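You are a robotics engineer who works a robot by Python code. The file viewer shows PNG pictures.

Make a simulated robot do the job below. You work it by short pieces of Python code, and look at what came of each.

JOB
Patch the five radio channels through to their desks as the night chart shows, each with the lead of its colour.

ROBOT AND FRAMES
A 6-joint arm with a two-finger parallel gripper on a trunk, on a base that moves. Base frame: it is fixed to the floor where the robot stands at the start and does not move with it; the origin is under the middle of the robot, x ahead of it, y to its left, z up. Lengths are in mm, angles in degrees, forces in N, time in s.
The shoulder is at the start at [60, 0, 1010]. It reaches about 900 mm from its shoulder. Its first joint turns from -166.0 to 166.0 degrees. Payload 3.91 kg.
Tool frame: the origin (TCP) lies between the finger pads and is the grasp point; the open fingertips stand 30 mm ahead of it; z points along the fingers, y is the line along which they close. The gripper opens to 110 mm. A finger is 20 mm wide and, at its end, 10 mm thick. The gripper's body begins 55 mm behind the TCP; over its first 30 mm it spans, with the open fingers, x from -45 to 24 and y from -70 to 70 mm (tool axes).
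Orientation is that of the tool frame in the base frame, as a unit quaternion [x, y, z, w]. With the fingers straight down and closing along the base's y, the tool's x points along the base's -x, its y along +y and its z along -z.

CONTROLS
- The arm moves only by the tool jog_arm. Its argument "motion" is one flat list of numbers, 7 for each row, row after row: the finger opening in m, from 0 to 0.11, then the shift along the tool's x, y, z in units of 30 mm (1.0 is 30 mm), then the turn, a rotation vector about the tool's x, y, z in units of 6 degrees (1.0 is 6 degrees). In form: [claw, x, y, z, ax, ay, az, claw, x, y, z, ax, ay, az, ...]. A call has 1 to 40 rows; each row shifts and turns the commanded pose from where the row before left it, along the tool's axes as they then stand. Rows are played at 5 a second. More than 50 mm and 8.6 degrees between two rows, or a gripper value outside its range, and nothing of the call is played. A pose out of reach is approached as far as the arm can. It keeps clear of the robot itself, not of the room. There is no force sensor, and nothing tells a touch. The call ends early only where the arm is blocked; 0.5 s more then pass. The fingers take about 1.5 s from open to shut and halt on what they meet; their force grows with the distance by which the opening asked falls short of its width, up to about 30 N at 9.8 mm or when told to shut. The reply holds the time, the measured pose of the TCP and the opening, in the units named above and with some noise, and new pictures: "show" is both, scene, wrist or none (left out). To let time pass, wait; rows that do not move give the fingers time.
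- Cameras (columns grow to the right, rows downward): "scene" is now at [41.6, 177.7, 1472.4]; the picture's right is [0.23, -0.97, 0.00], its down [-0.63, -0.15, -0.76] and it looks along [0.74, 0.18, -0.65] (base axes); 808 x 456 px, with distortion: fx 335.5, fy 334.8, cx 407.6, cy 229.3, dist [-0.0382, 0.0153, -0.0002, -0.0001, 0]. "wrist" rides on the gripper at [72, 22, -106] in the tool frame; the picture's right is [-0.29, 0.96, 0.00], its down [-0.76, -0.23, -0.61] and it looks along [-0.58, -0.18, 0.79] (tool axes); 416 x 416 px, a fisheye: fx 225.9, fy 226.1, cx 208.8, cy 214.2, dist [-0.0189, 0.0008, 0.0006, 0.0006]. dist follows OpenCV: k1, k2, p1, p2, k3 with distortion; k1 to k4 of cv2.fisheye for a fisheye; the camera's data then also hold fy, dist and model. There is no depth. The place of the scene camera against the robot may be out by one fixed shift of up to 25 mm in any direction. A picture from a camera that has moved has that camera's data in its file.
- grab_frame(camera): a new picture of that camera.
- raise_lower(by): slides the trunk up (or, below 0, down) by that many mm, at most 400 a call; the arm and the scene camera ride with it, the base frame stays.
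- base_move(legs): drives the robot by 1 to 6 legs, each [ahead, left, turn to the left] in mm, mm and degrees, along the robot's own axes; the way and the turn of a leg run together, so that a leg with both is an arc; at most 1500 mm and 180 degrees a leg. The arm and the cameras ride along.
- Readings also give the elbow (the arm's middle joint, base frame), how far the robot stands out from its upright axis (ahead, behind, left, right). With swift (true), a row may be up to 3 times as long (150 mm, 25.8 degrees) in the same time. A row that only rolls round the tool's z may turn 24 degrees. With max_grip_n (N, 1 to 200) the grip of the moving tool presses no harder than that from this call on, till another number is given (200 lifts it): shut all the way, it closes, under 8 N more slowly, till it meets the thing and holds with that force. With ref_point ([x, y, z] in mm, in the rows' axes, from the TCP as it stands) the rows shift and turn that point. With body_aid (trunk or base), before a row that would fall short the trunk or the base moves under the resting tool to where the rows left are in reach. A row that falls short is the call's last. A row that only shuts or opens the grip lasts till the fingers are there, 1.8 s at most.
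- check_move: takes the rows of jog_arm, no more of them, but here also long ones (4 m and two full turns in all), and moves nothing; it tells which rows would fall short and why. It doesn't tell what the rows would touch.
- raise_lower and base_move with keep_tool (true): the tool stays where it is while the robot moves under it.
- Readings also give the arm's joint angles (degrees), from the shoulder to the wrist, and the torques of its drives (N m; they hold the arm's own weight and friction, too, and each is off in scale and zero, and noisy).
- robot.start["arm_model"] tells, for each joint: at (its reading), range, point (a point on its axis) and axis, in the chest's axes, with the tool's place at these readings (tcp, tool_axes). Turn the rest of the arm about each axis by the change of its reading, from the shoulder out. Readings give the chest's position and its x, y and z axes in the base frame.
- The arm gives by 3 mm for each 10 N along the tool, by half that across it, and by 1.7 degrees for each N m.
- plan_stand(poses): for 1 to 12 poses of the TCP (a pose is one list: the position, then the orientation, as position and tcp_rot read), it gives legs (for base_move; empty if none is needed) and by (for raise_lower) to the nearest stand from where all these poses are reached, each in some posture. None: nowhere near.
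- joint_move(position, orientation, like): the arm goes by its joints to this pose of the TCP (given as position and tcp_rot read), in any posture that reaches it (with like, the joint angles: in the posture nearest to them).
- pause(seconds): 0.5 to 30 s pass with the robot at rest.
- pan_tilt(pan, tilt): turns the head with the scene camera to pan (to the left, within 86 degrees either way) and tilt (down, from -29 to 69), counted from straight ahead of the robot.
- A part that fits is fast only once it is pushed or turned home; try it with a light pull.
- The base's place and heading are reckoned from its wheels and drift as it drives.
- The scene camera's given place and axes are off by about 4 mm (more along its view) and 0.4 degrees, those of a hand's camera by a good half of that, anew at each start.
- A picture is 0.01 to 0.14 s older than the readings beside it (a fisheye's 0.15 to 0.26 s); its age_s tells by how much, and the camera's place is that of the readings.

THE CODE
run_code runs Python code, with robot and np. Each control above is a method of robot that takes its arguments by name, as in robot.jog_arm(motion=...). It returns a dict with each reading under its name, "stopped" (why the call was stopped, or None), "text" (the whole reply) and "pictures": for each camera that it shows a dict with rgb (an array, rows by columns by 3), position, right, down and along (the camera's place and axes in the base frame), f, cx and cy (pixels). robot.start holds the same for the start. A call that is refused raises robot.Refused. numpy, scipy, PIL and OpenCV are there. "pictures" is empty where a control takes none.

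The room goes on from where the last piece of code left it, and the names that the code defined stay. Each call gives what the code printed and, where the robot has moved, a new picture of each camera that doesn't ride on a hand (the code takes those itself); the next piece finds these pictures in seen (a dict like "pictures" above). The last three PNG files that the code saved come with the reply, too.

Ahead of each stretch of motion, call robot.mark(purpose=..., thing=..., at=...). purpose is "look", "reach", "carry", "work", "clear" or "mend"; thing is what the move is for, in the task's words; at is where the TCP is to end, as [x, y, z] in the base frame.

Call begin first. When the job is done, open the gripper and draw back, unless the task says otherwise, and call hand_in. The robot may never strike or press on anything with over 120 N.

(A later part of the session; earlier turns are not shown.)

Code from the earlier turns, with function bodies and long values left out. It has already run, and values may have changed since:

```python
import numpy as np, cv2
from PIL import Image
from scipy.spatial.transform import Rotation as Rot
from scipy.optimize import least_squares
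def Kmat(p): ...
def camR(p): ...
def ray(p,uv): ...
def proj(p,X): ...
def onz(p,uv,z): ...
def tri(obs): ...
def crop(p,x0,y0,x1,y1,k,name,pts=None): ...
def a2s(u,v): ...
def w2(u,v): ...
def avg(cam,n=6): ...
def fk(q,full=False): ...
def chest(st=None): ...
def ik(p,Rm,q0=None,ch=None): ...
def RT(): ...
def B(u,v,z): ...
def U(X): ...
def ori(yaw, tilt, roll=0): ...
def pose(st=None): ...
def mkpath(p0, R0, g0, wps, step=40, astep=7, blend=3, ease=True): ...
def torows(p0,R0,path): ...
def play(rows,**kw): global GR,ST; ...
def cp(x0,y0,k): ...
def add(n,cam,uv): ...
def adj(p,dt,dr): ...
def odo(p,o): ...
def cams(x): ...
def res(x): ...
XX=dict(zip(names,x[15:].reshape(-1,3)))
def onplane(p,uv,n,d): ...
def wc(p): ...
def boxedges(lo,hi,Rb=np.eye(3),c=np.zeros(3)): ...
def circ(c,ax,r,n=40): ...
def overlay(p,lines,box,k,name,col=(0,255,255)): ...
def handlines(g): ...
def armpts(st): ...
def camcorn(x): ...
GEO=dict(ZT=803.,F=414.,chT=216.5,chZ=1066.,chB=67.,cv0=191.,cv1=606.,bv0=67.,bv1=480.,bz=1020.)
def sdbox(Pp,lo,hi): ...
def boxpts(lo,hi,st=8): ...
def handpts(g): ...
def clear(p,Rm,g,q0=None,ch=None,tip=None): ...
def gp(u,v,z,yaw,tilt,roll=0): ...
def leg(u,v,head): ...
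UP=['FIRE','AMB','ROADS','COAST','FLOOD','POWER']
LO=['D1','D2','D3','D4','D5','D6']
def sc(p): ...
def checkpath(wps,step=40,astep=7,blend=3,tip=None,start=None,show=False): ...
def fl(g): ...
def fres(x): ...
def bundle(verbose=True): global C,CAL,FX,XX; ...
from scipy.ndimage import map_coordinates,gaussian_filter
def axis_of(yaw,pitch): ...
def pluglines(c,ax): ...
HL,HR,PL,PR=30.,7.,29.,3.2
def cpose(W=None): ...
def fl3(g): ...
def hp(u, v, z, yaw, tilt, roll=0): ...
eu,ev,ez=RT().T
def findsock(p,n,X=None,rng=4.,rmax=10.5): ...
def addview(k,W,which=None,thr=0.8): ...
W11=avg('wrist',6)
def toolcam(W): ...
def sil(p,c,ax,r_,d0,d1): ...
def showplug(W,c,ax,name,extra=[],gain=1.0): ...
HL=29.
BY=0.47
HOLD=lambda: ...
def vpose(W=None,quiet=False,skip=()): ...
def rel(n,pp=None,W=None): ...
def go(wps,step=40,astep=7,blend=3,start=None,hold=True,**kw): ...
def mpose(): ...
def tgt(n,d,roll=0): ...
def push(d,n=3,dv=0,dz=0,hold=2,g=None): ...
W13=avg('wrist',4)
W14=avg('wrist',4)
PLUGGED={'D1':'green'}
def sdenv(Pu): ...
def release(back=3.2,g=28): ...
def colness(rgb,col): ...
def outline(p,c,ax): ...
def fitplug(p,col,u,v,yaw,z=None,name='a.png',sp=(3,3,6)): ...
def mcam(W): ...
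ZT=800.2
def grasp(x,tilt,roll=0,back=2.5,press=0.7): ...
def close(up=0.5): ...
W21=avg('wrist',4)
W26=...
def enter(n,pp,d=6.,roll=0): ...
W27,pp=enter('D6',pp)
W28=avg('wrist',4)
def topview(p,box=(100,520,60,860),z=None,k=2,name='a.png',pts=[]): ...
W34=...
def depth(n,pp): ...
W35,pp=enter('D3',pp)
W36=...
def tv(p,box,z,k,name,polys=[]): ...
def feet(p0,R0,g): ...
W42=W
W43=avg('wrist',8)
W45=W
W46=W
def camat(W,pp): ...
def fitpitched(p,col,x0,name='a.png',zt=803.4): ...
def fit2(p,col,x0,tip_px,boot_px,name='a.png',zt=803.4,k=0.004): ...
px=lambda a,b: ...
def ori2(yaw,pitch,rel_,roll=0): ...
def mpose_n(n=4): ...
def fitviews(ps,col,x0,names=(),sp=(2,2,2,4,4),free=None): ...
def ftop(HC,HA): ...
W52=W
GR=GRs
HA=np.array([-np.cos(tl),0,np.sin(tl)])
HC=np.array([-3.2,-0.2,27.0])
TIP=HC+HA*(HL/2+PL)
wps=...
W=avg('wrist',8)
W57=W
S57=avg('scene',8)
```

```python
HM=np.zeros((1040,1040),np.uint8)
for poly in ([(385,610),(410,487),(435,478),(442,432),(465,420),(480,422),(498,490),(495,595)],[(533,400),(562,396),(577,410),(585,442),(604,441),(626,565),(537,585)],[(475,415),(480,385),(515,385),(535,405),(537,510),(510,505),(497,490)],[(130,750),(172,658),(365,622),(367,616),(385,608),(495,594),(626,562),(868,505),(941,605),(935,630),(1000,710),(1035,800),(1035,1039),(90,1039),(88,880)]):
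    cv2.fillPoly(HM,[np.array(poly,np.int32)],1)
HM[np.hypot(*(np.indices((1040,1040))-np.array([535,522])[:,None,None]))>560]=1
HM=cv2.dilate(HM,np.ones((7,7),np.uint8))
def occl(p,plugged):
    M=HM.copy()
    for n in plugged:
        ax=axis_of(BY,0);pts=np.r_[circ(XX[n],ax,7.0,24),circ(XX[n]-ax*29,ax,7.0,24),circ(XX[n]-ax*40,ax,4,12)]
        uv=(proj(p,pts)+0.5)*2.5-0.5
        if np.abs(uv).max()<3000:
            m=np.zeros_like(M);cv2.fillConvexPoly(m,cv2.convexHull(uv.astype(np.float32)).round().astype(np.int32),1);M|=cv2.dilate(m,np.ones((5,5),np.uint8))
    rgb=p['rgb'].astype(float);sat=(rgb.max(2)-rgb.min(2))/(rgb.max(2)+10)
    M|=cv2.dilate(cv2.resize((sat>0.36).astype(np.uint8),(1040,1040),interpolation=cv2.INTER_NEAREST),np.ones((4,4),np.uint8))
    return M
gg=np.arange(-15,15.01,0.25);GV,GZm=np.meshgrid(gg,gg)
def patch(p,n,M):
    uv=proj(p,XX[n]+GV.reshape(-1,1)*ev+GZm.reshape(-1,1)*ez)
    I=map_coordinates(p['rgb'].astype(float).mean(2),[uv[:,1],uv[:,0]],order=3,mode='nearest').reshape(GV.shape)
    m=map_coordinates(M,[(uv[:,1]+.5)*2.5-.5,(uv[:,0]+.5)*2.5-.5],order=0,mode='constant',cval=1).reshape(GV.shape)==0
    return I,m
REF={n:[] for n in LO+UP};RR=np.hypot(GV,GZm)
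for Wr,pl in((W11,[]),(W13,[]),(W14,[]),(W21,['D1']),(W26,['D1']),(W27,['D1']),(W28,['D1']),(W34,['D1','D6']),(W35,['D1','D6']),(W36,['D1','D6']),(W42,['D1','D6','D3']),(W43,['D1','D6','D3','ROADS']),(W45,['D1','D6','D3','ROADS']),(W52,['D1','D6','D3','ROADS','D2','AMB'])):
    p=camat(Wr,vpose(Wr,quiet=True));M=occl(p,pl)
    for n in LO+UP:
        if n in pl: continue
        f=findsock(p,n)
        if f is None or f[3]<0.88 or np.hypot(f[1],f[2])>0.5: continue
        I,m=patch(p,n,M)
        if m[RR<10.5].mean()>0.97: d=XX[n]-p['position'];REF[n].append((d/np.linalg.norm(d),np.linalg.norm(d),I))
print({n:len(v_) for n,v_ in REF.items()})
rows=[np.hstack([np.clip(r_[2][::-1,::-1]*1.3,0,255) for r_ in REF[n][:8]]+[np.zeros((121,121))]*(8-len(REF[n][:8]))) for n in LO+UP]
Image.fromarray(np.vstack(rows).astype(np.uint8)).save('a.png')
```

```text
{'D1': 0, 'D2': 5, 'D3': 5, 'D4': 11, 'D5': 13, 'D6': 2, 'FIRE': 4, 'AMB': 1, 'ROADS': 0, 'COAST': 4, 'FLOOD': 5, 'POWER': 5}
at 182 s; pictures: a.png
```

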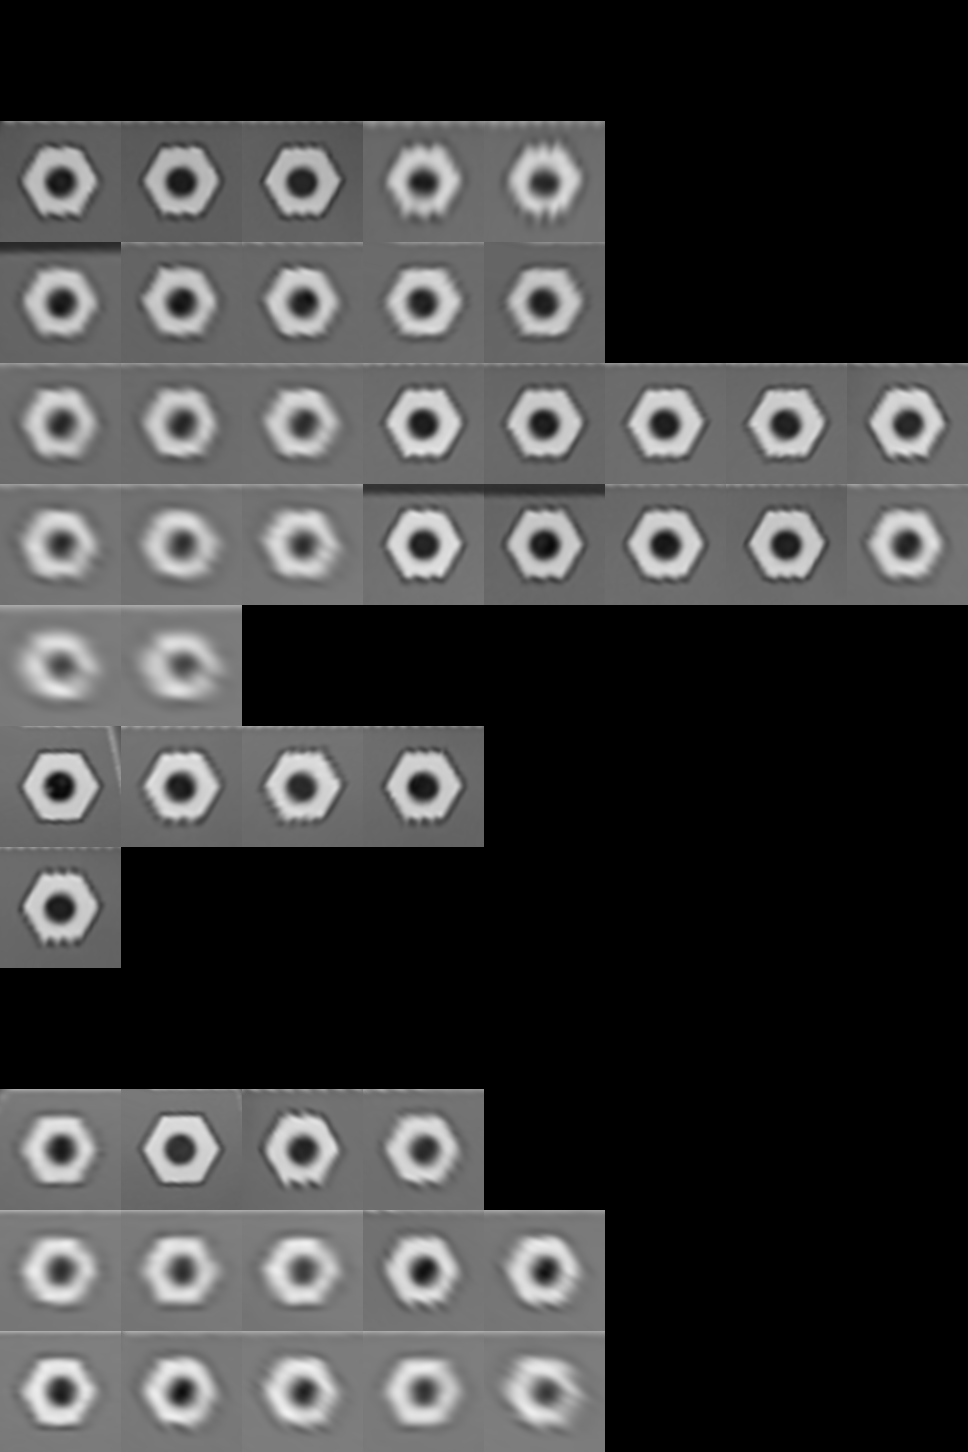

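```python
sharp=[r_[2] for n in REF for r_ in REF[n] if r_[1]<225]
TM=np.mean([(I-I[(RR>11)&(RR<12.5)].mean())/(I[(RR>5)&(RR<7)].mean()-I[(RR>11)&(RR<12.5)].mean()) for I in sharp],0);print(len(sharp))
TM=(TM+TM[:,::-1])/2
def vpose2(W,plugged=None,use=None,quiet=False,name=None,dmax=300):
    plugged=list(PLUGGED) if plugged is None else plugged
    p=wc(W);im=p['rgb'].astype(float).mean(2)
    from scipy.ndimage import spline_filter
    co=spline_filter(im,3);e=np.zeros(6)
    sel0=(RR<12)&((np.indices(RR.shape)%2).sum(0)==0)
    for it,sm in enumerate((1.2,0.4,0.)):
        q=adj(p,e[:3],e[3:]);M=occl(q,plugged);S_=[]
        for n in (use or LO+UP):
            dist=np.linalg.norm(XX[n]-q['position'])
            if dist>dmax: continue
            I,m=patch(q,n,M);m&=sel0
            if (m&(TM>0.6)).sum()<25: continue
            Tn=gaussian_filter(TM,4*np.hypot(sm,max(dist-200,0)*0.006)+1e-3)
            S_.append((n,XX[n]+GV[m][:,None]*ev+GZm[m][:,None]*ez,Tn[m],200/dist))
        def f(e,full=False):
            q=adj(p,e[:3],e[3:]);out=[];cc={}
            for n,X,t,w in S_:
                uv=proj(q,X);I=map_coordinates(co,[uv[:,1],uv[:,0]],order=3,prefilter=False,mode='nearest')
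                A=np.c_[t,np.ones_like(t)];k=np.linalg.lstsq(A,I,rcond=None)[0];r_=(I-A@k)/max(k[0],0.5*k[1],15)
                out.append(r_*w/0.45);cc[n]=(len(t),round(float(np.corrcoef(t,I)[0,1]),2))
            return cc if full else np.r_[np.concatenate(out),e[:3]/1.3,e[3:]/0.1]
        s_=least_squares(f,e,diff_step=None,x_scale=[1,1,1,.1,.1,.1],jac='3-point');e=s_.x
    q=adj(p,e[:3],e[3:]);tc=toolcam(W);Rm=camR(q)@camR(tc).T;pp=q['position']-Rm@tc['position']
    if not quiet: print(f(e,True),'corr',e[:3]@RT(),e[3:],'sd',np.sqrt(np.diag(np.linalg.inv(s_.jac.T@s_.jac)))[:3])
    if name:
        M=occl(q,plugged);ims=[]
        for n,_,_,_ in S_:
            I,m=patch(q,n,M);c3=np.dstack([np.clip(I*1.4,0,255)]*3);c3[~m,0]*=0.5
            c3=cv2.resize(c3[::-1,::-1].astype(np.uint8),None,fx=2,fy=2);hx=np.array([[np.cos(a),np.sin(a)] for a in np.arange(6)*np.pi/3])*9.6*8+120.5
            cv2.polylines(c3,[hx.round().astype(np.int32)],True,(255,0,0),1);cv2.circle(c3,(120,120),28,(255,0,0),1);ims.append(c3)
        Image.fromarray(np.hstack(ims)).save(name)
    return pp,Rm
for Wr,pl,use in((W34,['D1','D6'],['D1','D3','D6']),(W45,['D1','D6','D3','ROADS'],['D1','D2','D3']),(W46,['D1','D6','D3','ROADS','D2'],['D1','D3']),(W52,['D1','D6','D3','ROADS','D2','AMB'],['D1','D2','D3','ROADS'])):
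    a=vpose(Wr,quiet=True);b=vpose2(Wr,pl,quiet=True);c_=vpose2(Wr,pl,use)
    print('  all-old',(b[0]-a[0])@RT(),' part-old',(c_[0]-a[0])@RT())
pp=rel('D4',pp=vpose2(W57,name='a.png'))
```

```text
24
Traceback (most recent call last):
  File "code121", line 39, in <module>
    a=vpose(Wr,quiet=True);b=vpose2(Wr,pl,quiet=True);c_=vpose2(Wr,pl,use)
                                                         ~~~~~~^^^^^^^^^^^
  File "code121", line 27, in vpose2
    s_=least_squares(f,e,diff_step=None,x_scale=[1,1,1,.1,.1,.1],jac='3-point');e=s_.x
  File "code121", line 26, in f
    return cc if full else np.r_[np.concatenate(out),e[:3]/1.3,e[3:]/0.1]
                                 ~~~~~~~~~~~~~~^^^^^
ValueError: need at least one array to concatenate
at 182 s; pictures: none, as the robot has not moved
```

```python
HM=cv2.erode(HM,np.ones((3,3),np.uint8))
def occl(p,plugged):
    M=HM.copy()
    for n in plugged:
        ax=axis_of(BY,0);pts=np.r_[circ(XX[n],ax,7.0,24),circ(XX[n]-ax*29,ax,7.0,24),circ(XX[n]-ax*40,ax,4,12)]
        uv=(proj(p,pts)+0.5)*2.5-0.5
        if np.abs(uv).max()<3000:
            m=np.zeros_like(M);cv2.fillConvexPoly(m,cv2.convexHull(uv.astype(np.float32)).round().astype(np.int32),1);M|=cv2.dilate(m,np.ones((3,3),np.uint8))
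    rgb=p['rgb'].astype(float);sat=(rgb.max(2)-rgb.min(2))/(rgb.max(2)+10)
    M|=cv2.resize((sat>0.45).astype(np.uint8),(1040,1040),interpolation=cv2.INTER_NEAREST)
    return M
p=wc(W57);M=occl(p,list(PLUGGED));ims=[]
for n in ('D1','D2','D3','D4','D5','D6','AMB'):
    I,m=patch(p,n,M);c3=np.dstack([np.clip(I*1.4,0,255)]*3);c3[~m,0]*=0.5
    c3=cv2.resize(c3[::-1,::-1].astype(np.uint8),None,fx=2,fy=2);hx=np.array([[np.cos(a),np.sin(a)] for a in np.arange(6)*np.pi/3])*9.6*8+120.5
    cv2.polylines(c3,[hx.round().astype(np.int32)],True,(255,0,0),1);cv2.circle(c3,(120,120),28,(255,0,0),1);ims.append(c3);print(n,(m&(TM>0.6)).sum()/2,np.linalg.norm(XX[n]-p['position']))
Image.fromarray(np.hstack(ims)).save('b.png')
pp=rel('D4',pp=vpose2(W57,name='a.png'))
```

```text
D1 98.0 260.55643094684837
D2 66.5 221.7024488133174
D3 177.0 196.22255756630187
D4 56.5 189.5884914103666
D5 494.0 203.6790108118418
D6 50.0 234.77540953693597
AMB 151.0 196.54295741524172
{'D1': (639, 0.78), 'D2': (414, 0.85), 'D3': (736, 0.88), 'D4': (391, 0.99), 'D5': (879, 0.98), 'AMB': (732, 0.79)} corr [0.56 1.26 0.16] [0.13 0.03 0.01] sd [0.12 0.15 0.2 ]
tip-D4 [-3.04  2.23  1.83] yaw 0.15 pitch 0.24
at 182 s; pictures: b.png, a.png
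```

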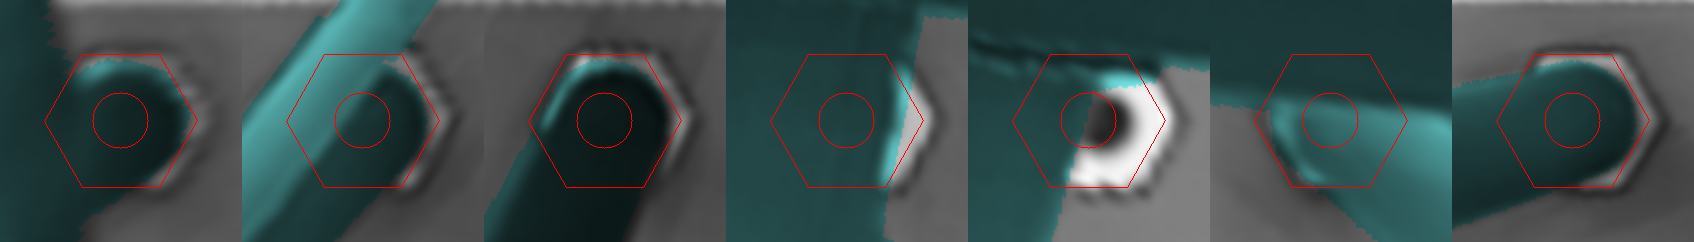

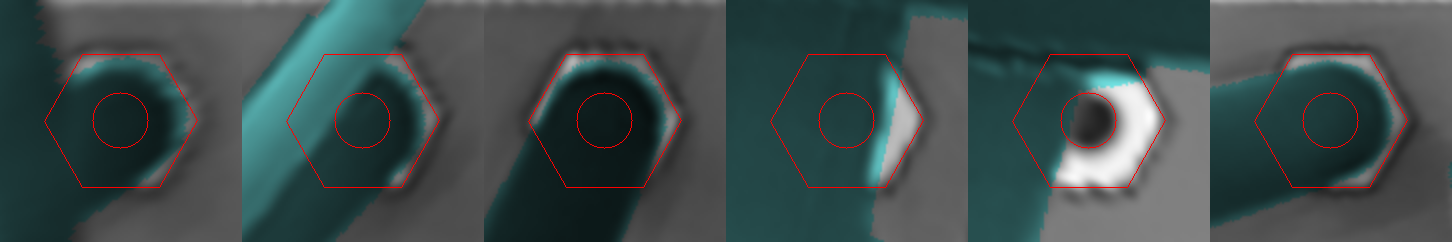

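```python
for Wr,pl,use in((W45,['D1','D6','D3','ROADS'],['D1','D2','D3']),(W52,['D1','D6','D3','ROADS','D2','AMB'],['D1','D2','D3','ROADS'])):
    try:
        a=vpose(Wr,quiet=True);b=vpose2(Wr,pl,quiet=True);c_=vpose2(Wr,pl,use,quiet=True)
        print('  all-old',(b[0]-a[0])@RT(),' part-old',(c_[0]-a[0])@RT())
    except Exception as e: print(e)
```

```text
need at least one array to concatenate
  all-old [ 0.03  0.08 -0.03]  part-old [ 0.23  0.22 -0.03]
at 182 s; pictures: none, as the robot has not moved
```

```python
_rel=rel
def rel(n,pp=None,W=None):
    if pp is None:
        try: pp=vpose2(W,name='n.png')
        except Exception as e: print('vpose2 failed',e);pp=vpose(W)
    return _rel(n,pp=pp)
robot.mark(purpose='work',thing='red plug into DESK 4',at=list(tgt('D4',28,6)[0]))
pa,Ra=tgt('D4',-2.8,6);pa=pa+ev*0.3
go([(pa,Ra,0,2),(pa+axis_of(BY,0)*8.8,Ra,0,3)],blend=1,start=pp)
W=avg('wrist',4);pp=rel('D4',W=W)
showplug(W,HC,HA,'a.png')
```

```text
t 184.0 U [374.15 241.03 894.39] err [-0.89 -1.17  0.26] rot err [0.21 0.01 0.05] gap 13.7 
 q [28.7, 61.4, 0.0, 74.3, 25.0, 33.5, -47.7] tau [0.11, -21.48, -0.43, -4.57, 0.38, -0.28, -0.04] chest z 1149.7
{'D1': (697, 0.78), 'D2': (479, 0.86), 'D3': (747, 0.89), 'D4': (356, 0.99), 'D5': (1290, 0.97), 'D6': (350, 0.8), 'AMB': (729, 0.81)} corr [1.44 0.31 0.44] [ 0.16 -0.02  0.07] sd [0.1  0.12 0.16]
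tip-D4 [5.99 0.08 0.15] yaw -0.09 pitch -0.20
at 184 s; pictures: scene, n.png, a.png
```

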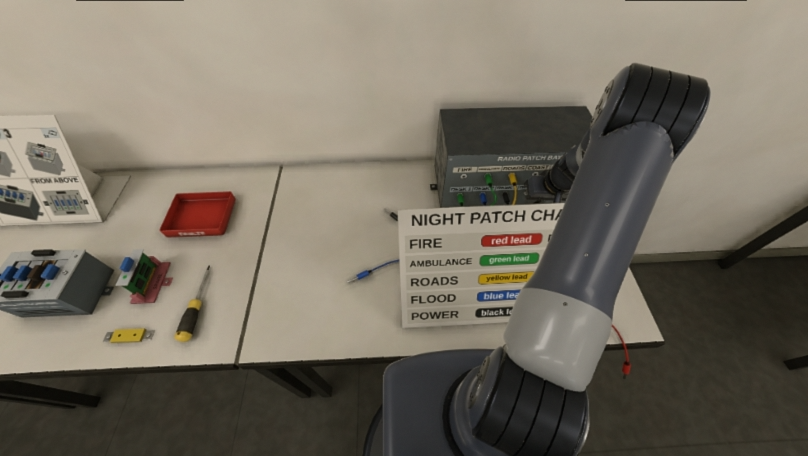

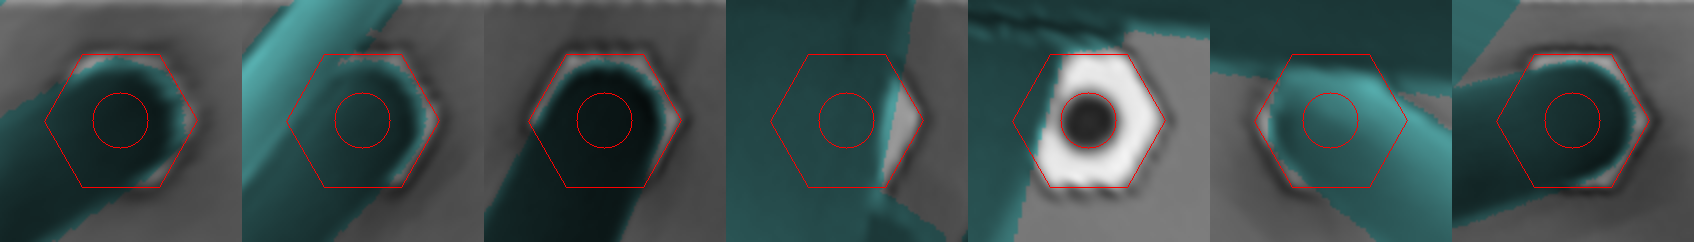

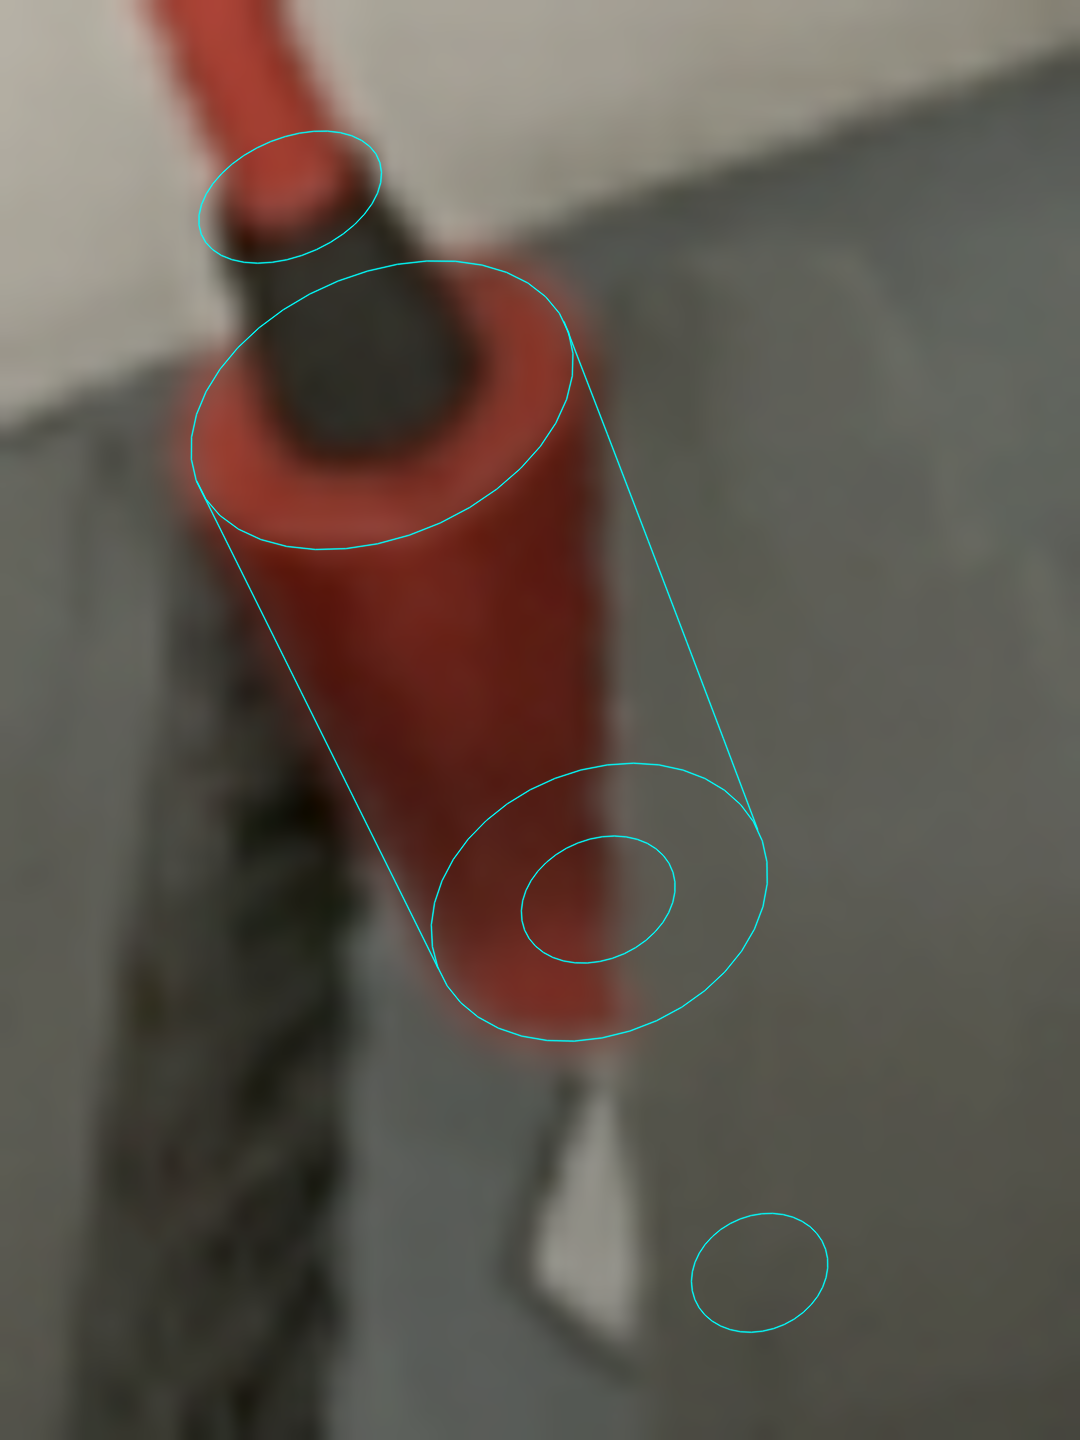

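```python
d=depth('D4',pp)
push(31.5,n=7,dz=-0.5*d[2],dv=0.5*(0.4-d[1]))
PLUGGED['D4']='red'
W=avg('wrist',4);pp=rel('D4',W=W);d1=depth('D4',pp)
showplug(W,HC,HA,'a.png')
if d1[0]>26.5:
    push(-12.8,n=3)
    W=avg('wrist',6);pp=rel('D4',W=W)
W58=W;pp58=pp
S58=avg('scene',8)
Image.fromarray(S58['rgb'][290:410,570:690]).resize((960,960),Image.BICUBIC).save('b.png')
```

```text
t 185.9 gap 13.7 tau [-6.31, -25.51, -0.34, -11.91, 1.81, -2.83, 0.4]
{'D1': (682, 0.79), 'D2': (701, 0.88), 'D3': (745, 0.89), 'D5': (1789, 0.99), 'D6': (714, 0.79), 'AMB': (486, 0.76)} corr [ 0.97  2.11 -0.01] [-0.   -0.1   0.01] sd [0.07 0.1  0.1 ]
tip-D4 [28.27  0.35 -0.07] yaw -0.06 pitch -0.36
t 187.0 gap 13.7 tau [2.41, -21.06, 0.07, -1.65, -0.41, 1.23, -0.06]
{'D1': (690, 0.76), 'D2': (699, 0.92), 'D3': (756, 0.85), 'D5': (1789, 0.99), 'D6': (700, 0.84), 'AMB': (491, 0.78)} corr [0.98 1.48 0.27] [ 0.23 -0.12  0.04] sd [0.07 0.1  0.11]
tip-D4 [28.2   0.33 -0.03] yaw -0.18 pitch 0.11
at 187 s; pictures: scene, a.png, n.png, b.png
```

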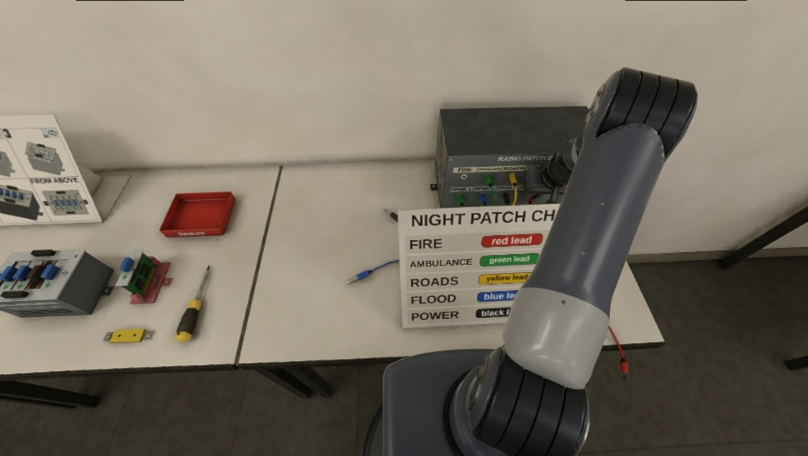

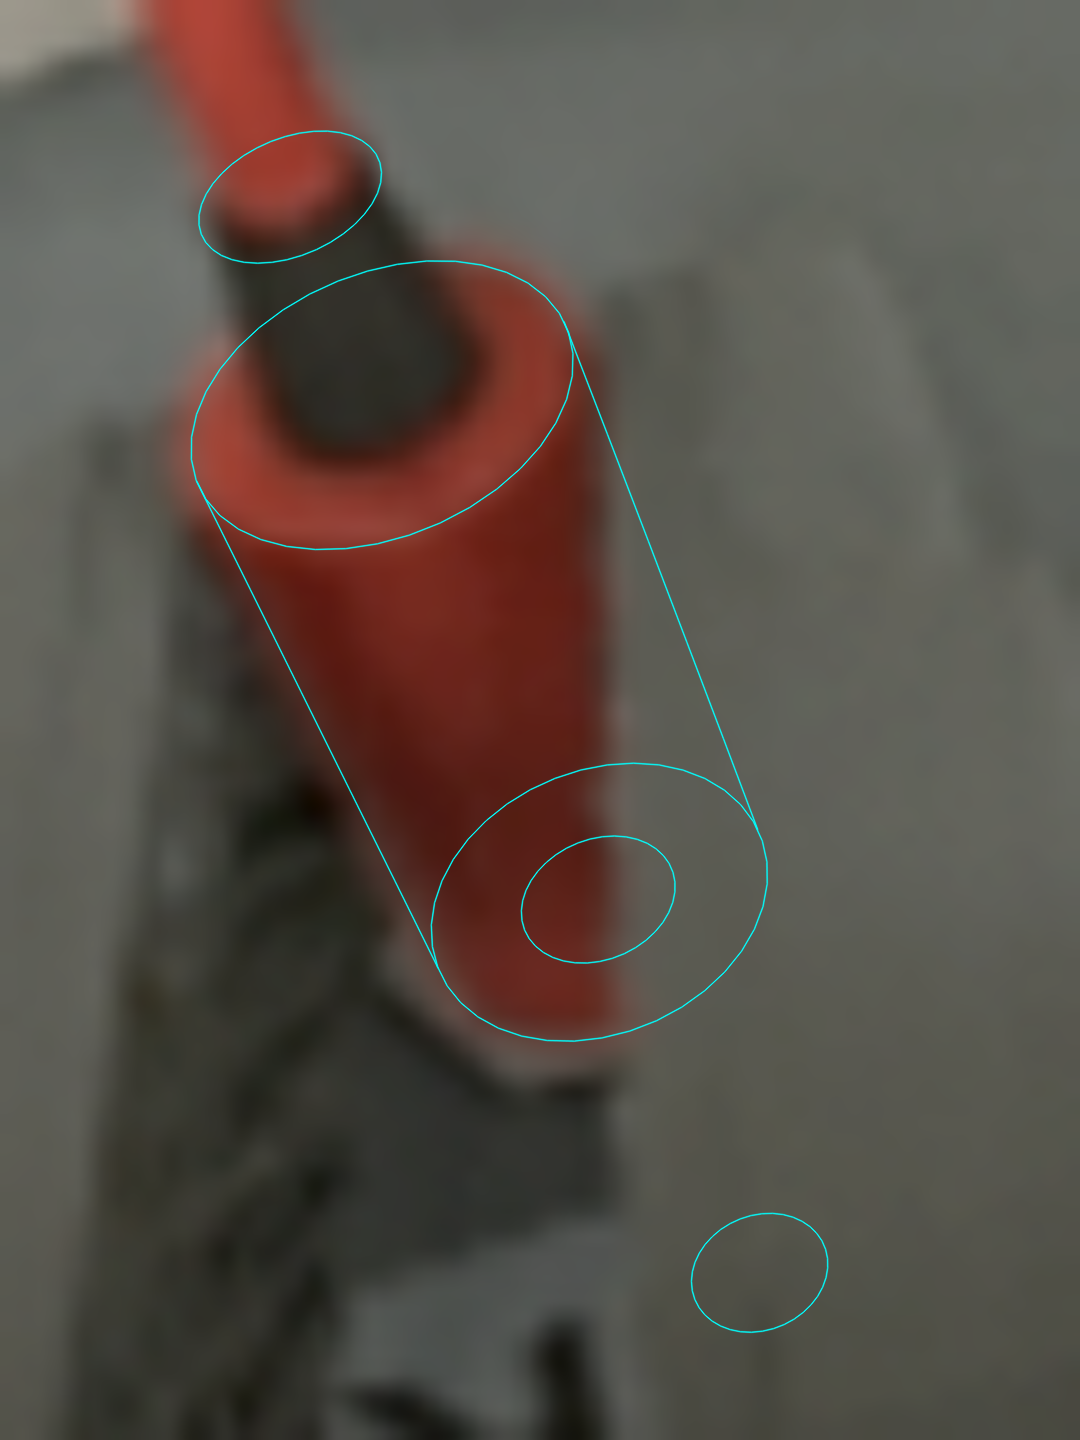

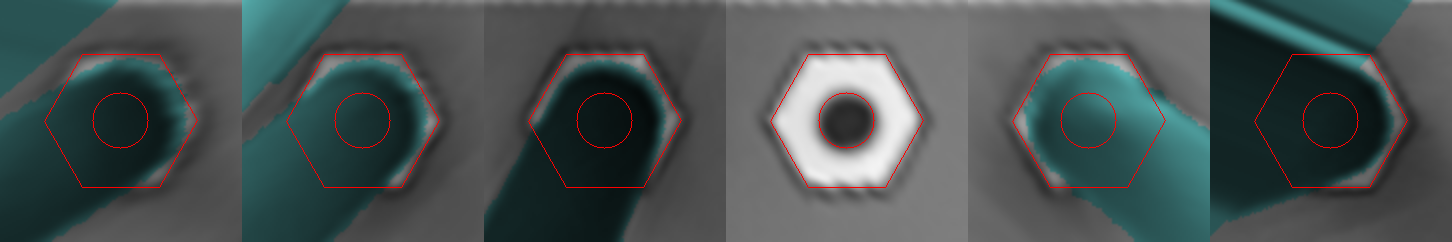

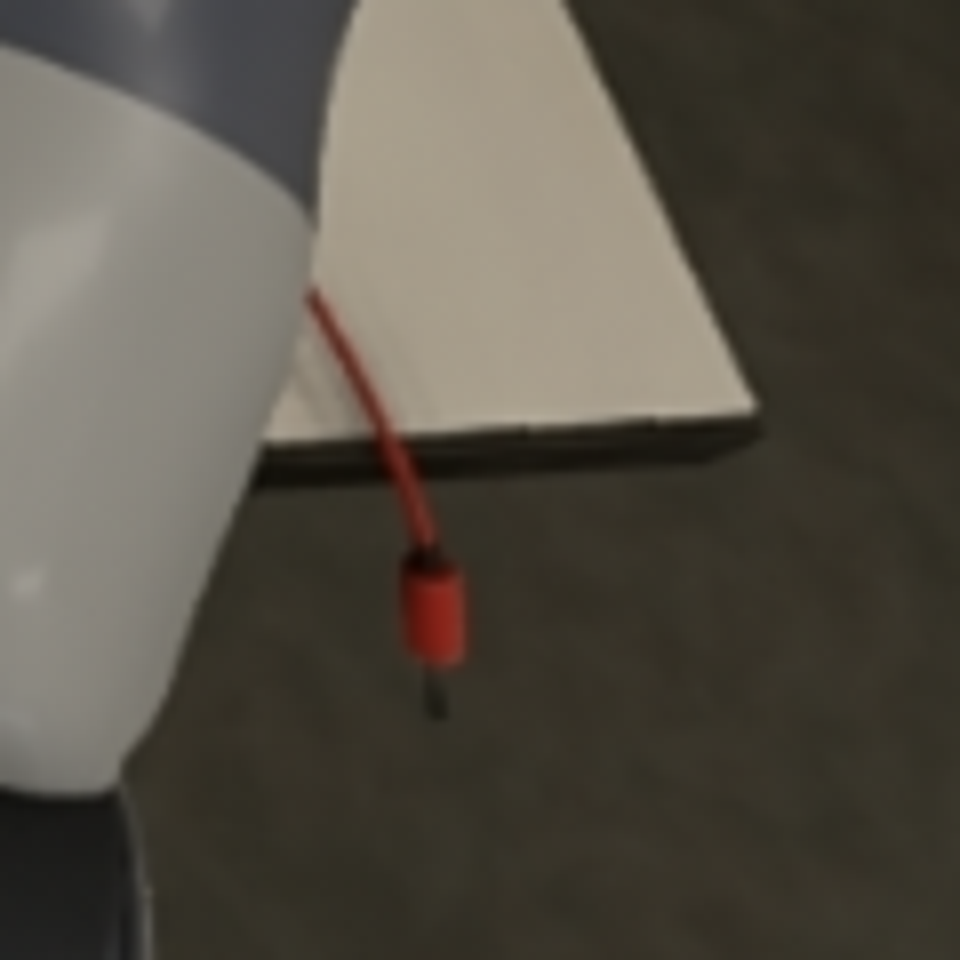

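```python
ps=sc(S58);px=lambda a,b:np.array([570+a/8-0.5,290+b/8-0.5])
A=onz(ps,px(312,292),806);E=onz(ps,px(390,440),802.5);print(U(A),U(E))
dirn=(E-A)*[1,1,0];dirn/=np.linalg.norm(dirn);print('yaw',np.degrees(np.arctan2(dirn@ev,dirn@eu)))
for dy in(-10,0,10):
    dn=Rot.from_euler('z',dy,degrees=True).apply(dirn);nrm=np.cross(dn,ez);Q=[]
    for a,b in((428,545),(435,618),(436,720)):
        r_=ray(ps,px(a,b));t=((E-ps['position'])@nrm)/(r_@nrm);Q.append(ps['position']+r_*t)
    d_=Q[2]-Q[0];print(dy,[U(q).round(0) for q in Q],'len',np.linalg.norm(d_).round(1),'pitch',np.degrees(np.arcsin(d_[2]/np.linalg.norm(d_))).round(0),'cord',np.linalg.norm(Q[0]-E).round(0))
```

```text
[ 54.64 112.32 806.  ] [ 11.39 103.56 802.5 ]
yaw -168.55790255619846
-10 [array([-18., 103., 800.]), array([-36., 102., 790.]), array([-60., 102., 772.])] len 50.4 pitch -34.0 cord 29.0
0 [array([-16.,  98., 793.]), array([-33.,  95., 778.]), array([-57.,  90., 753.])] len 57.4 pitch -44.0 cord 30.0
10 [array([-15.,  93., 786.]), array([-31.,  87., 766.]), array([-54.,  78., 734.])] len 66.5 pitch -51.0 cord 33.0
at 187 s; pictures: none, as the robot has not moved
```

```python
rc=B(-33,93,772);Rg=ori2(-166,-46,10,0);pg=rc-Rg@[0,0,24]
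p0,R0=pp58;GZ=26
wps=[(p0-R0[:,2]*26,R0,28,13),(*gp(372,195,905,0,14,3),28,28),(*gp(352,120,935,-14,10),28,36),(*gp(262,70,945,-58,3),28,42),(*gp(100,75,890,-118,-14),28,42),(pg-Rg[:,2]*50,Rg,32,25)]
GRs=GR;GR=28;checkpath(wps,astep=8.2,show=True,start=pp58);GR=GRs
print(clear(pg,Rg,28,[87,50,0,110,-90,40,170]))
```

```text
0 [396.41 242.22 896.32] [ 27.  63.   0.  70.  23.  35. -44.] [(1.5, 'body/bay'), (6.7, 'fing/D4')]
1 [394.42 241.6  902.4 ] [ 28.  62.   0.  71.  23.  36. -44.] [(3.5, 'body/bay'), (6.8, 'fing/D4')]
2 [389.66 236.32 911.1 ] [ 28.  61.   0.  71.  22.  37. -44.] [(7.3, 'fing/D4'), (7.8, 'body/bay')]
3 [381.61 223.7  920.32] [ 29.  60.   0.  71.  20.  38. -43.] [(14.1, 'fing/D4'), (14.7, 'body/bay')]
4 [371.88 202.33 929.17] [ 31.  59.   0.  70.  16.  41. -41.] [(21.5, 'body/bay'), (29.1, 'fing/D4')]
5 [361.85 173.99 939.13] [ 33.  59.   0.  68.  12.  43. -36.] [(23.4, 'cam/chart'), (26.1, 'body/bay')]
6 [352.08 146.23 949.82] [ 35.  59.   0.  66.   8.  46. -30.] [(14.0, 'cam/chart'), (28.9, 'body/bay')]
7 [340.61 124.26 958.16] [ 37.  58.   0.  64.   5.  49. -23.] [(12.2, 'cam/chart'), (33.4, 'body/bay')]
8 [326.75 109.38 962.95] [ 38.  58.   0.  64.   3.  50. -15.] [(13.4, 'cam/chart'), (41.1, 'body/bay')]
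9 [311.05  99.94 964.99] [40. 57.  0. 65.  2. 51. -8.] [(13.1, 'cam/chart'), (51.2, 'body/bay')]
10 [295.24  90.8  966.89] [41. 57.  0. 65.  1. 52. -1.] [(14.7, 'cam/chart'), (62.7, 'body/bay')]
11 [279.24  81.95 968.48] [42. 56.  0. 66.  0. 54.  6.] [(18.5, 'cam/chart'), (75.8, 'body/bay')]
12 [261.72  75.48 967.62] [44. 56.  0. 66.  0. 55. 13.] [(21.6, 'cam/chart'), (80.0, 'neck/chart')]
13 [242.43  71.76 963.92] [46. 56.  0. 68.  1. 55. 18.] [(24.2, 'cam/chart'), (83.2, 'neck/chart')]
14 [221.4   70.74 957.43] [48. 55.  0. 70.  2. 55. 23.] [(27.7, 'cam/chart'), (87.2, 'neck/chart')]
15 [199.86  70.52 950.12] [51. 55.  0. 72.  4. 55. 27.] [(34.0, 'cam/chart'), (93.1, 'neck/chart')]
16 [178.32  70.29 942.81] [53. 55.  0. 74.  6. 54. 31.] [(43.5, 'cam/chart'), (100.5, 'neck/chart')]
17 [156.78  70.07 935.5 ] [56. 55.  0. 76.  8. 54. 35.] [(54.3, 'cam/chart'), (105.5, 'fing/chart')]
18 [135.23  69.84 928.19] [59. 55.  0. 78. 11. 53. 39.] [(67.0, 'cam/chart'), (102.2, 'fing/chart')]
19 [113.61  69.83 920.49] [62. 55.  0. 80. 13. 53. 41.] [(81.4, 'cam/chart'), (100.8, 'fing/chart')]
20 [ 91.75  70.4  911.74] [65. 56.  0. 82. 16. 51. 43.] [(97.3, 'cam/chart'), (100.7, 'fing/chart')]
21 [ 69.64  71.56 901.89] [69. 56.  0. 84. 20. 50. 42.] [(101.9, 'fing/chart'), (114.1, 'cam/chart')]
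22 [ 47.34  73.21 891.17] [73. 57.  0. 87. 25. 48. 40.] [(104.1, 'fing/chart'), (130.5, 'cam/chart')]
23 [ 25.02  74.89 880.37] [77. 58.  0. 89. 30. 47. 38.] [(107.8, 'fing/chart'), (147.7, 'cam/chart')]
24 [  2.71  76.58 869.57] [81. 60.  0. 90. 35. 46. 35.] [(112.8, 'fing/chart'), (165.4, 'cam/chart')]
25 [-19.61  78.27 858.77] [86. 61.  0. 91. 39. 46. 32.] [(120.1, 'fing/chart'), (178.8, 'body/chart')]
26 [-41.9   79.96 847.98] [90. 63.  0. 92. 43. 46. 30.] [(130.6, 'fing/chart'), (186.8, 'fing/gus')]
27 [-59.88  81.32 839.28] [94. 65.  0. 92. 46. 47. 29.] [(140.8, 'fing/chart'), (190.9, 'fing/gus')]
28 [-70.97  82.16 833.92] [96. 66.  0. 92. 48. 47. 28.] [(147.9, 'fing/chart'), (193.8, 'fing/gus')]
29 [-75.2   82.48 831.87] [97. 67.  0. 92. 49. 47. 27.] [(150.7, 'fing/chart'), (194.9, 'fing/gus')]
rows 30 clear [((1.5, 0), 'body/bay'), ((6.7, 0), 'fing/D4'), ((7.6, 0), 'fing/bay'), ((12.2, 7), 'cam/chart'), ((13.5, 0), 'body/ROADS')]
qmin [ 27.  55.   0.  64.   0.  35. -45.] qmax [97. 67.  0. 92. 49. 55. 43.] dq [4. 2. 0. 2. 5. 3. 7.]
(array([  92.93,   72.56,    0.  ,   90.51, -125.16,  -43.65,  203.73]), np.float64(1.6041971984396812e-13), [(127.9, 'fing/chart'), (162.0, 'body/chart'), (167.2, 'fing/gus'), (189.6, 'cam/chart'), (191.8, 'neck/chart'), (198.9, 'body/gus'), (240.2, 'neck/gus'), (247.4, 'cam/gus'), (272.0, 'fore/chart'), (307.9, 'upper/chart'), (312.9, 'upper/gus'), (313.8, 'fore/gus'), (344.9, 'fore2/chart'), (366.3, 'fore2/gus'), (412.3, 'fing/D6'), (419.3, 'cam/D6'), (437.7, 'fing/D4'), (438.9, 'body/D6'), (438.9, 'fing/bay'), (448.3, 'cam/D4'), (452.4, 'cam/bay'), (458.1, 'neck/D6'), (458.7, 'fing/D3'), (467.8, 'body/D4'), (471.7, 'body/bay'), (472.4, 'cam/ROADS'), (475.0, 'cam/D3'), (479.4, 'fing/ROADS'), (482.1, 'neck/D4'), (484.8, 'body/D3'), (487.1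, 'fing/D2'), (492.8, 'body/ROADS'), (495.4, 'neck/bay'), (505.1, 'neck/D3'), (505.8, 'cam/AMB'), (506.7, 'fing/AMB'), (508.2, 'cam/D2'), (508.6, 'neck/ROADS'), (508.9, 'body/D2'), (516.5, 'body/AMB'), (517.5, 'upper/AMB'), (519.4, 'fore/D6'), (521.8, 'fing/D1'), (529.6, 'upper/bay'), (529.8, 'upper/ROADS'), (534.3, 'neck/D2'), (537.6, 'neck/AMB'), (539.4, 'body/D1'), (540.6, 'upper/D1'), (544.1, 'fore/D4'), (546.8, 'cam/D1'), (547.7, 'upper/D2'), (548.5, 'fore/bay'), (556.0, 'fore2/bay'), (556.2, 'fore/ROADS'), (560.9, 'upper/D3'), (565.9, 'fore2/ROADS'), (566.2, 'fore/D3'), (568.7, 'neck/D1'), (573.0, 'fore2/D6'), (576.1, 'upper/D4'), (582.1, 'fore/AMB'), (582.9, 'fore2/D4'), (586.7, 'fore2/AMB'), (593.7, 'fore/D2'), (597.1, 'fore2/D3'), (608.1, 'upper/D6'), (617.0, 'fore2/D2'), (625.6, 'fore/D1'), (627.9, 'fing/wall'), (641.4, 'cam/wall'), (642.2, 'fore2/D1'), (659.1, 'body/wall'), (684.4, 'neck/wall'), (703.3, 'upper/wall'), (723.5, 'fore2/wall'), (734.9, 'fore/wall')])
at 187 s; pictures: none, as the robot has not moved
```

```python
wps[2]=(*gp(354,112,935,-14,10),28,36);wps[3]=(*gp(262,60,945,-58,3),28,44)
pm,Rm_=mpose();rows=torows(pm,Rm_,mkpath(pm,Rm_,28,wps,40,8.2,3))
r_=robot.check_move(motion=[float(x) for q in rows for x in q]);print(r_['text'])
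GRs=GR;GR=28;checkpath(wps,astep=8.2,start=pp58);GR=GRs
```

```text
every row is in reach
rows 31 clear [((1.5, 0), 'body/bay'), ((6.7, 0), 'fing/D4'), ((7.6, 0), 'fing/bay'), ((13.5, 0), 'body/ROADS'), ((17.1, 7), 'cam/chart')]
qmin [ 27.  55.   0.  62.   0.  35. -45.] qmax [97. 67.  0. 92. 49. 56. 43.] dq [4. 2. 0. 3. 5. 3. 7.]
at 187 s; pictures: scene
```

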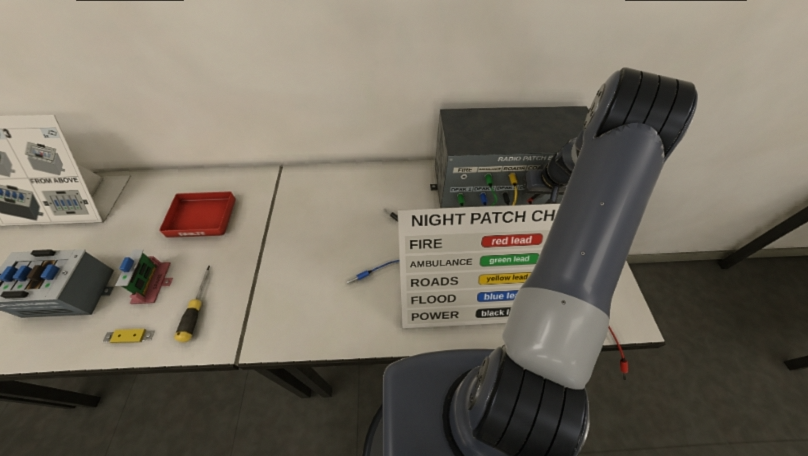

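```python
robot.mark(purpose='clear',thing='red plug in DESK 4',at=list(wps[0][0]))
release(back=2.8)
robot.mark(purpose='reach',thing='free plug of the red lead',at=list(pg))
go(wps,astep=8.2)
W59=avg('wrist',8);pp59=mpose_n();p59=camat(W59,pp59);S59=avg('scene',6)
Image.fromarray(W59['rgb']).resize((1040,1040),Image.LANCZOS).save('w.png')
ax=axis_of(-166,-46);m=proj(p59,rc).astype(int)
overlay(p59,pluglines(rc,ax)+sil(p59,rc,ax,HR,-HL/2,HL/2)+[circ(rc-ax*(HL/2+10),ax,3.2)],(m[0]-45,m[1]-40,m[0]+45,m[1]+50),12,'a.png');print(m)
```

```text
t 194.9 U [-74.67  83.22 830.66] err [ 0.53  0.75 -1.21] rot err [-0.03 -0.14 -0.08] gap 31.6 
 q [96.4, 66.8, 0.0, 92.1, 48.8, 47.0, 27.4] tau [-0.44, -18.29, -0.02, -1.26, 0.37, 0.52, -0.04] chest z 1149.8
[207 151]
at 195 s; pictures: scene, w.png, a.png
```

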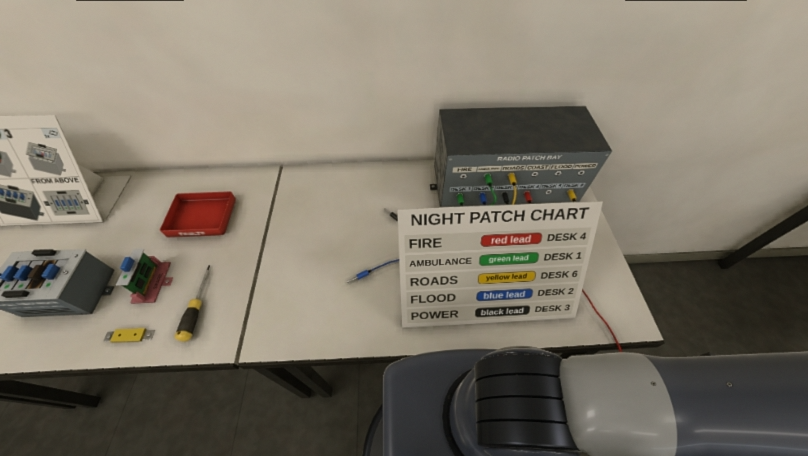

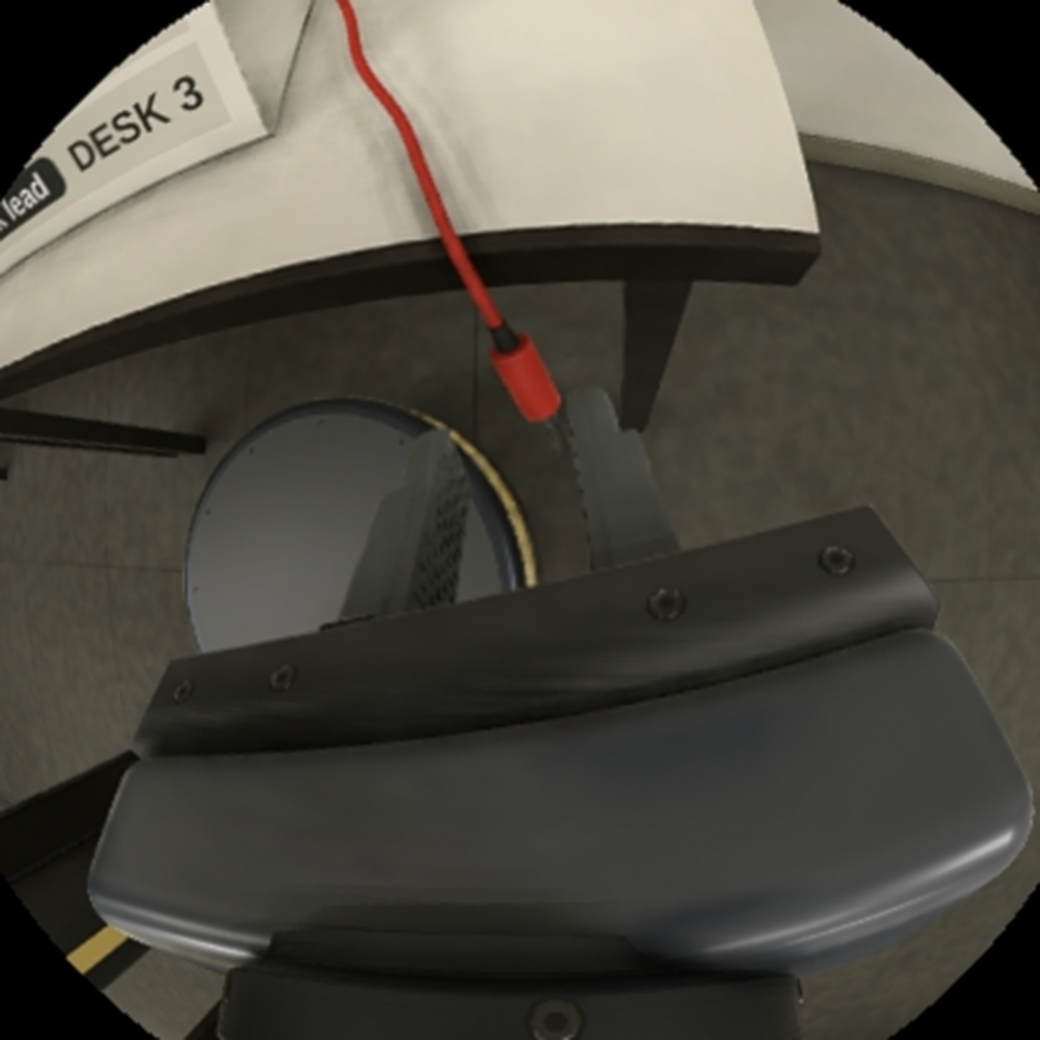

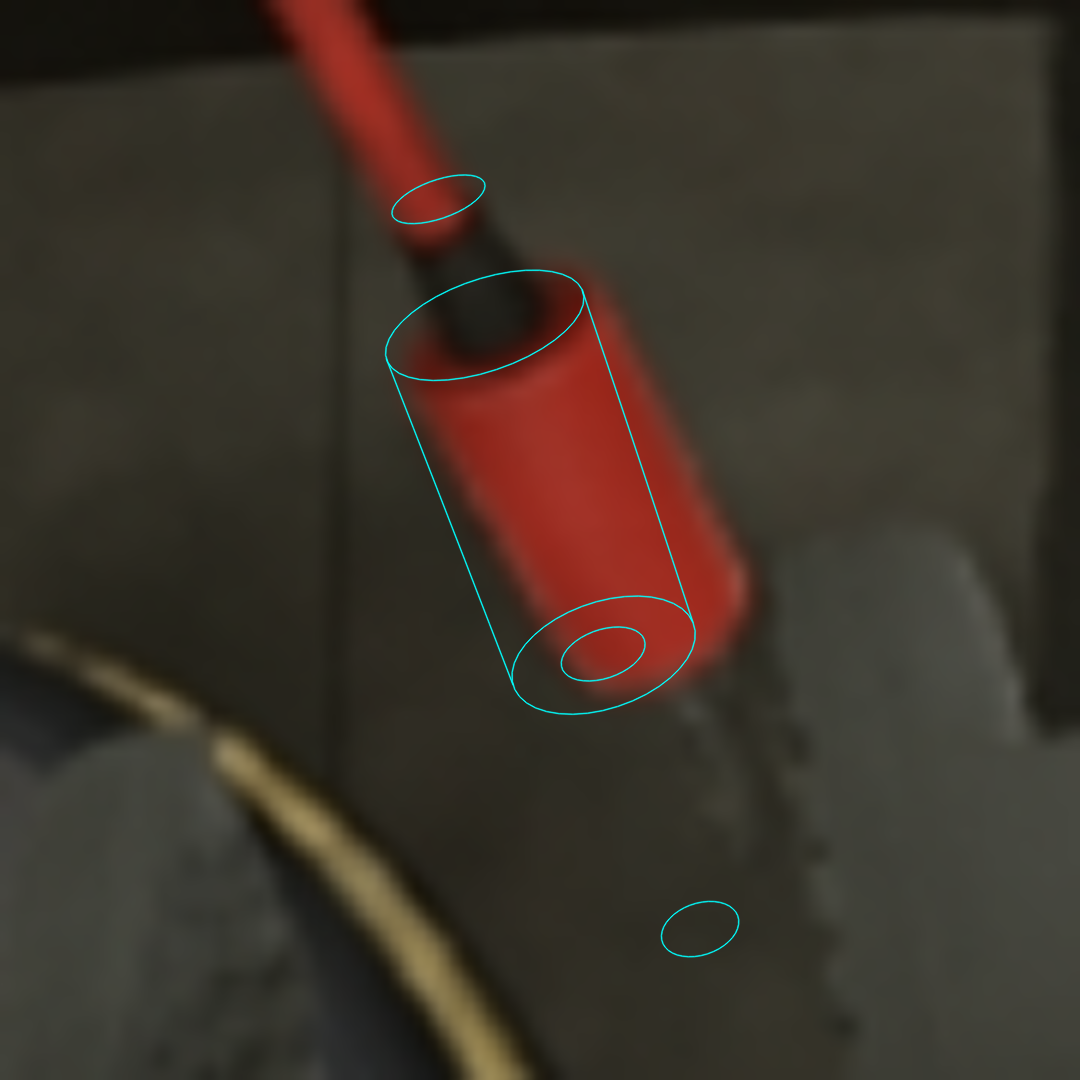

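```python
ps=sc(S58)
print('corner scene',U(onz(ps,np.array([570+756/8-.5,290+409/8-.5]),ZT)),'wrist',U(onz(p59,np.array([819/2.5-.5,234/2.5-.5]),ZT)))
ps2=adj(ps,-eu*3.5+ev*2.0,np.zeros(3))
for y0,pt in((-155,-52),(-150,-60)):
    ry=fitviews([p59,ps2],'red',[-33,91,772,y0,pt],('a.png','b.png'))
```

```text
corner scene [ 15.43 -11.2  800.2 ] wrist [ 10.71  -6.11 800.2 ]
[ -32.01   90.82  769.42 -155.8   -54.79] tip [-54.47  80.72 734.53] -0.4520466383940048
[ -32.01   90.82  769.42 -155.8   -54.79] tip [-54.47  80.72 734.53] -0.45204628790707113
at 195 s; pictures: a.png, b.png
```

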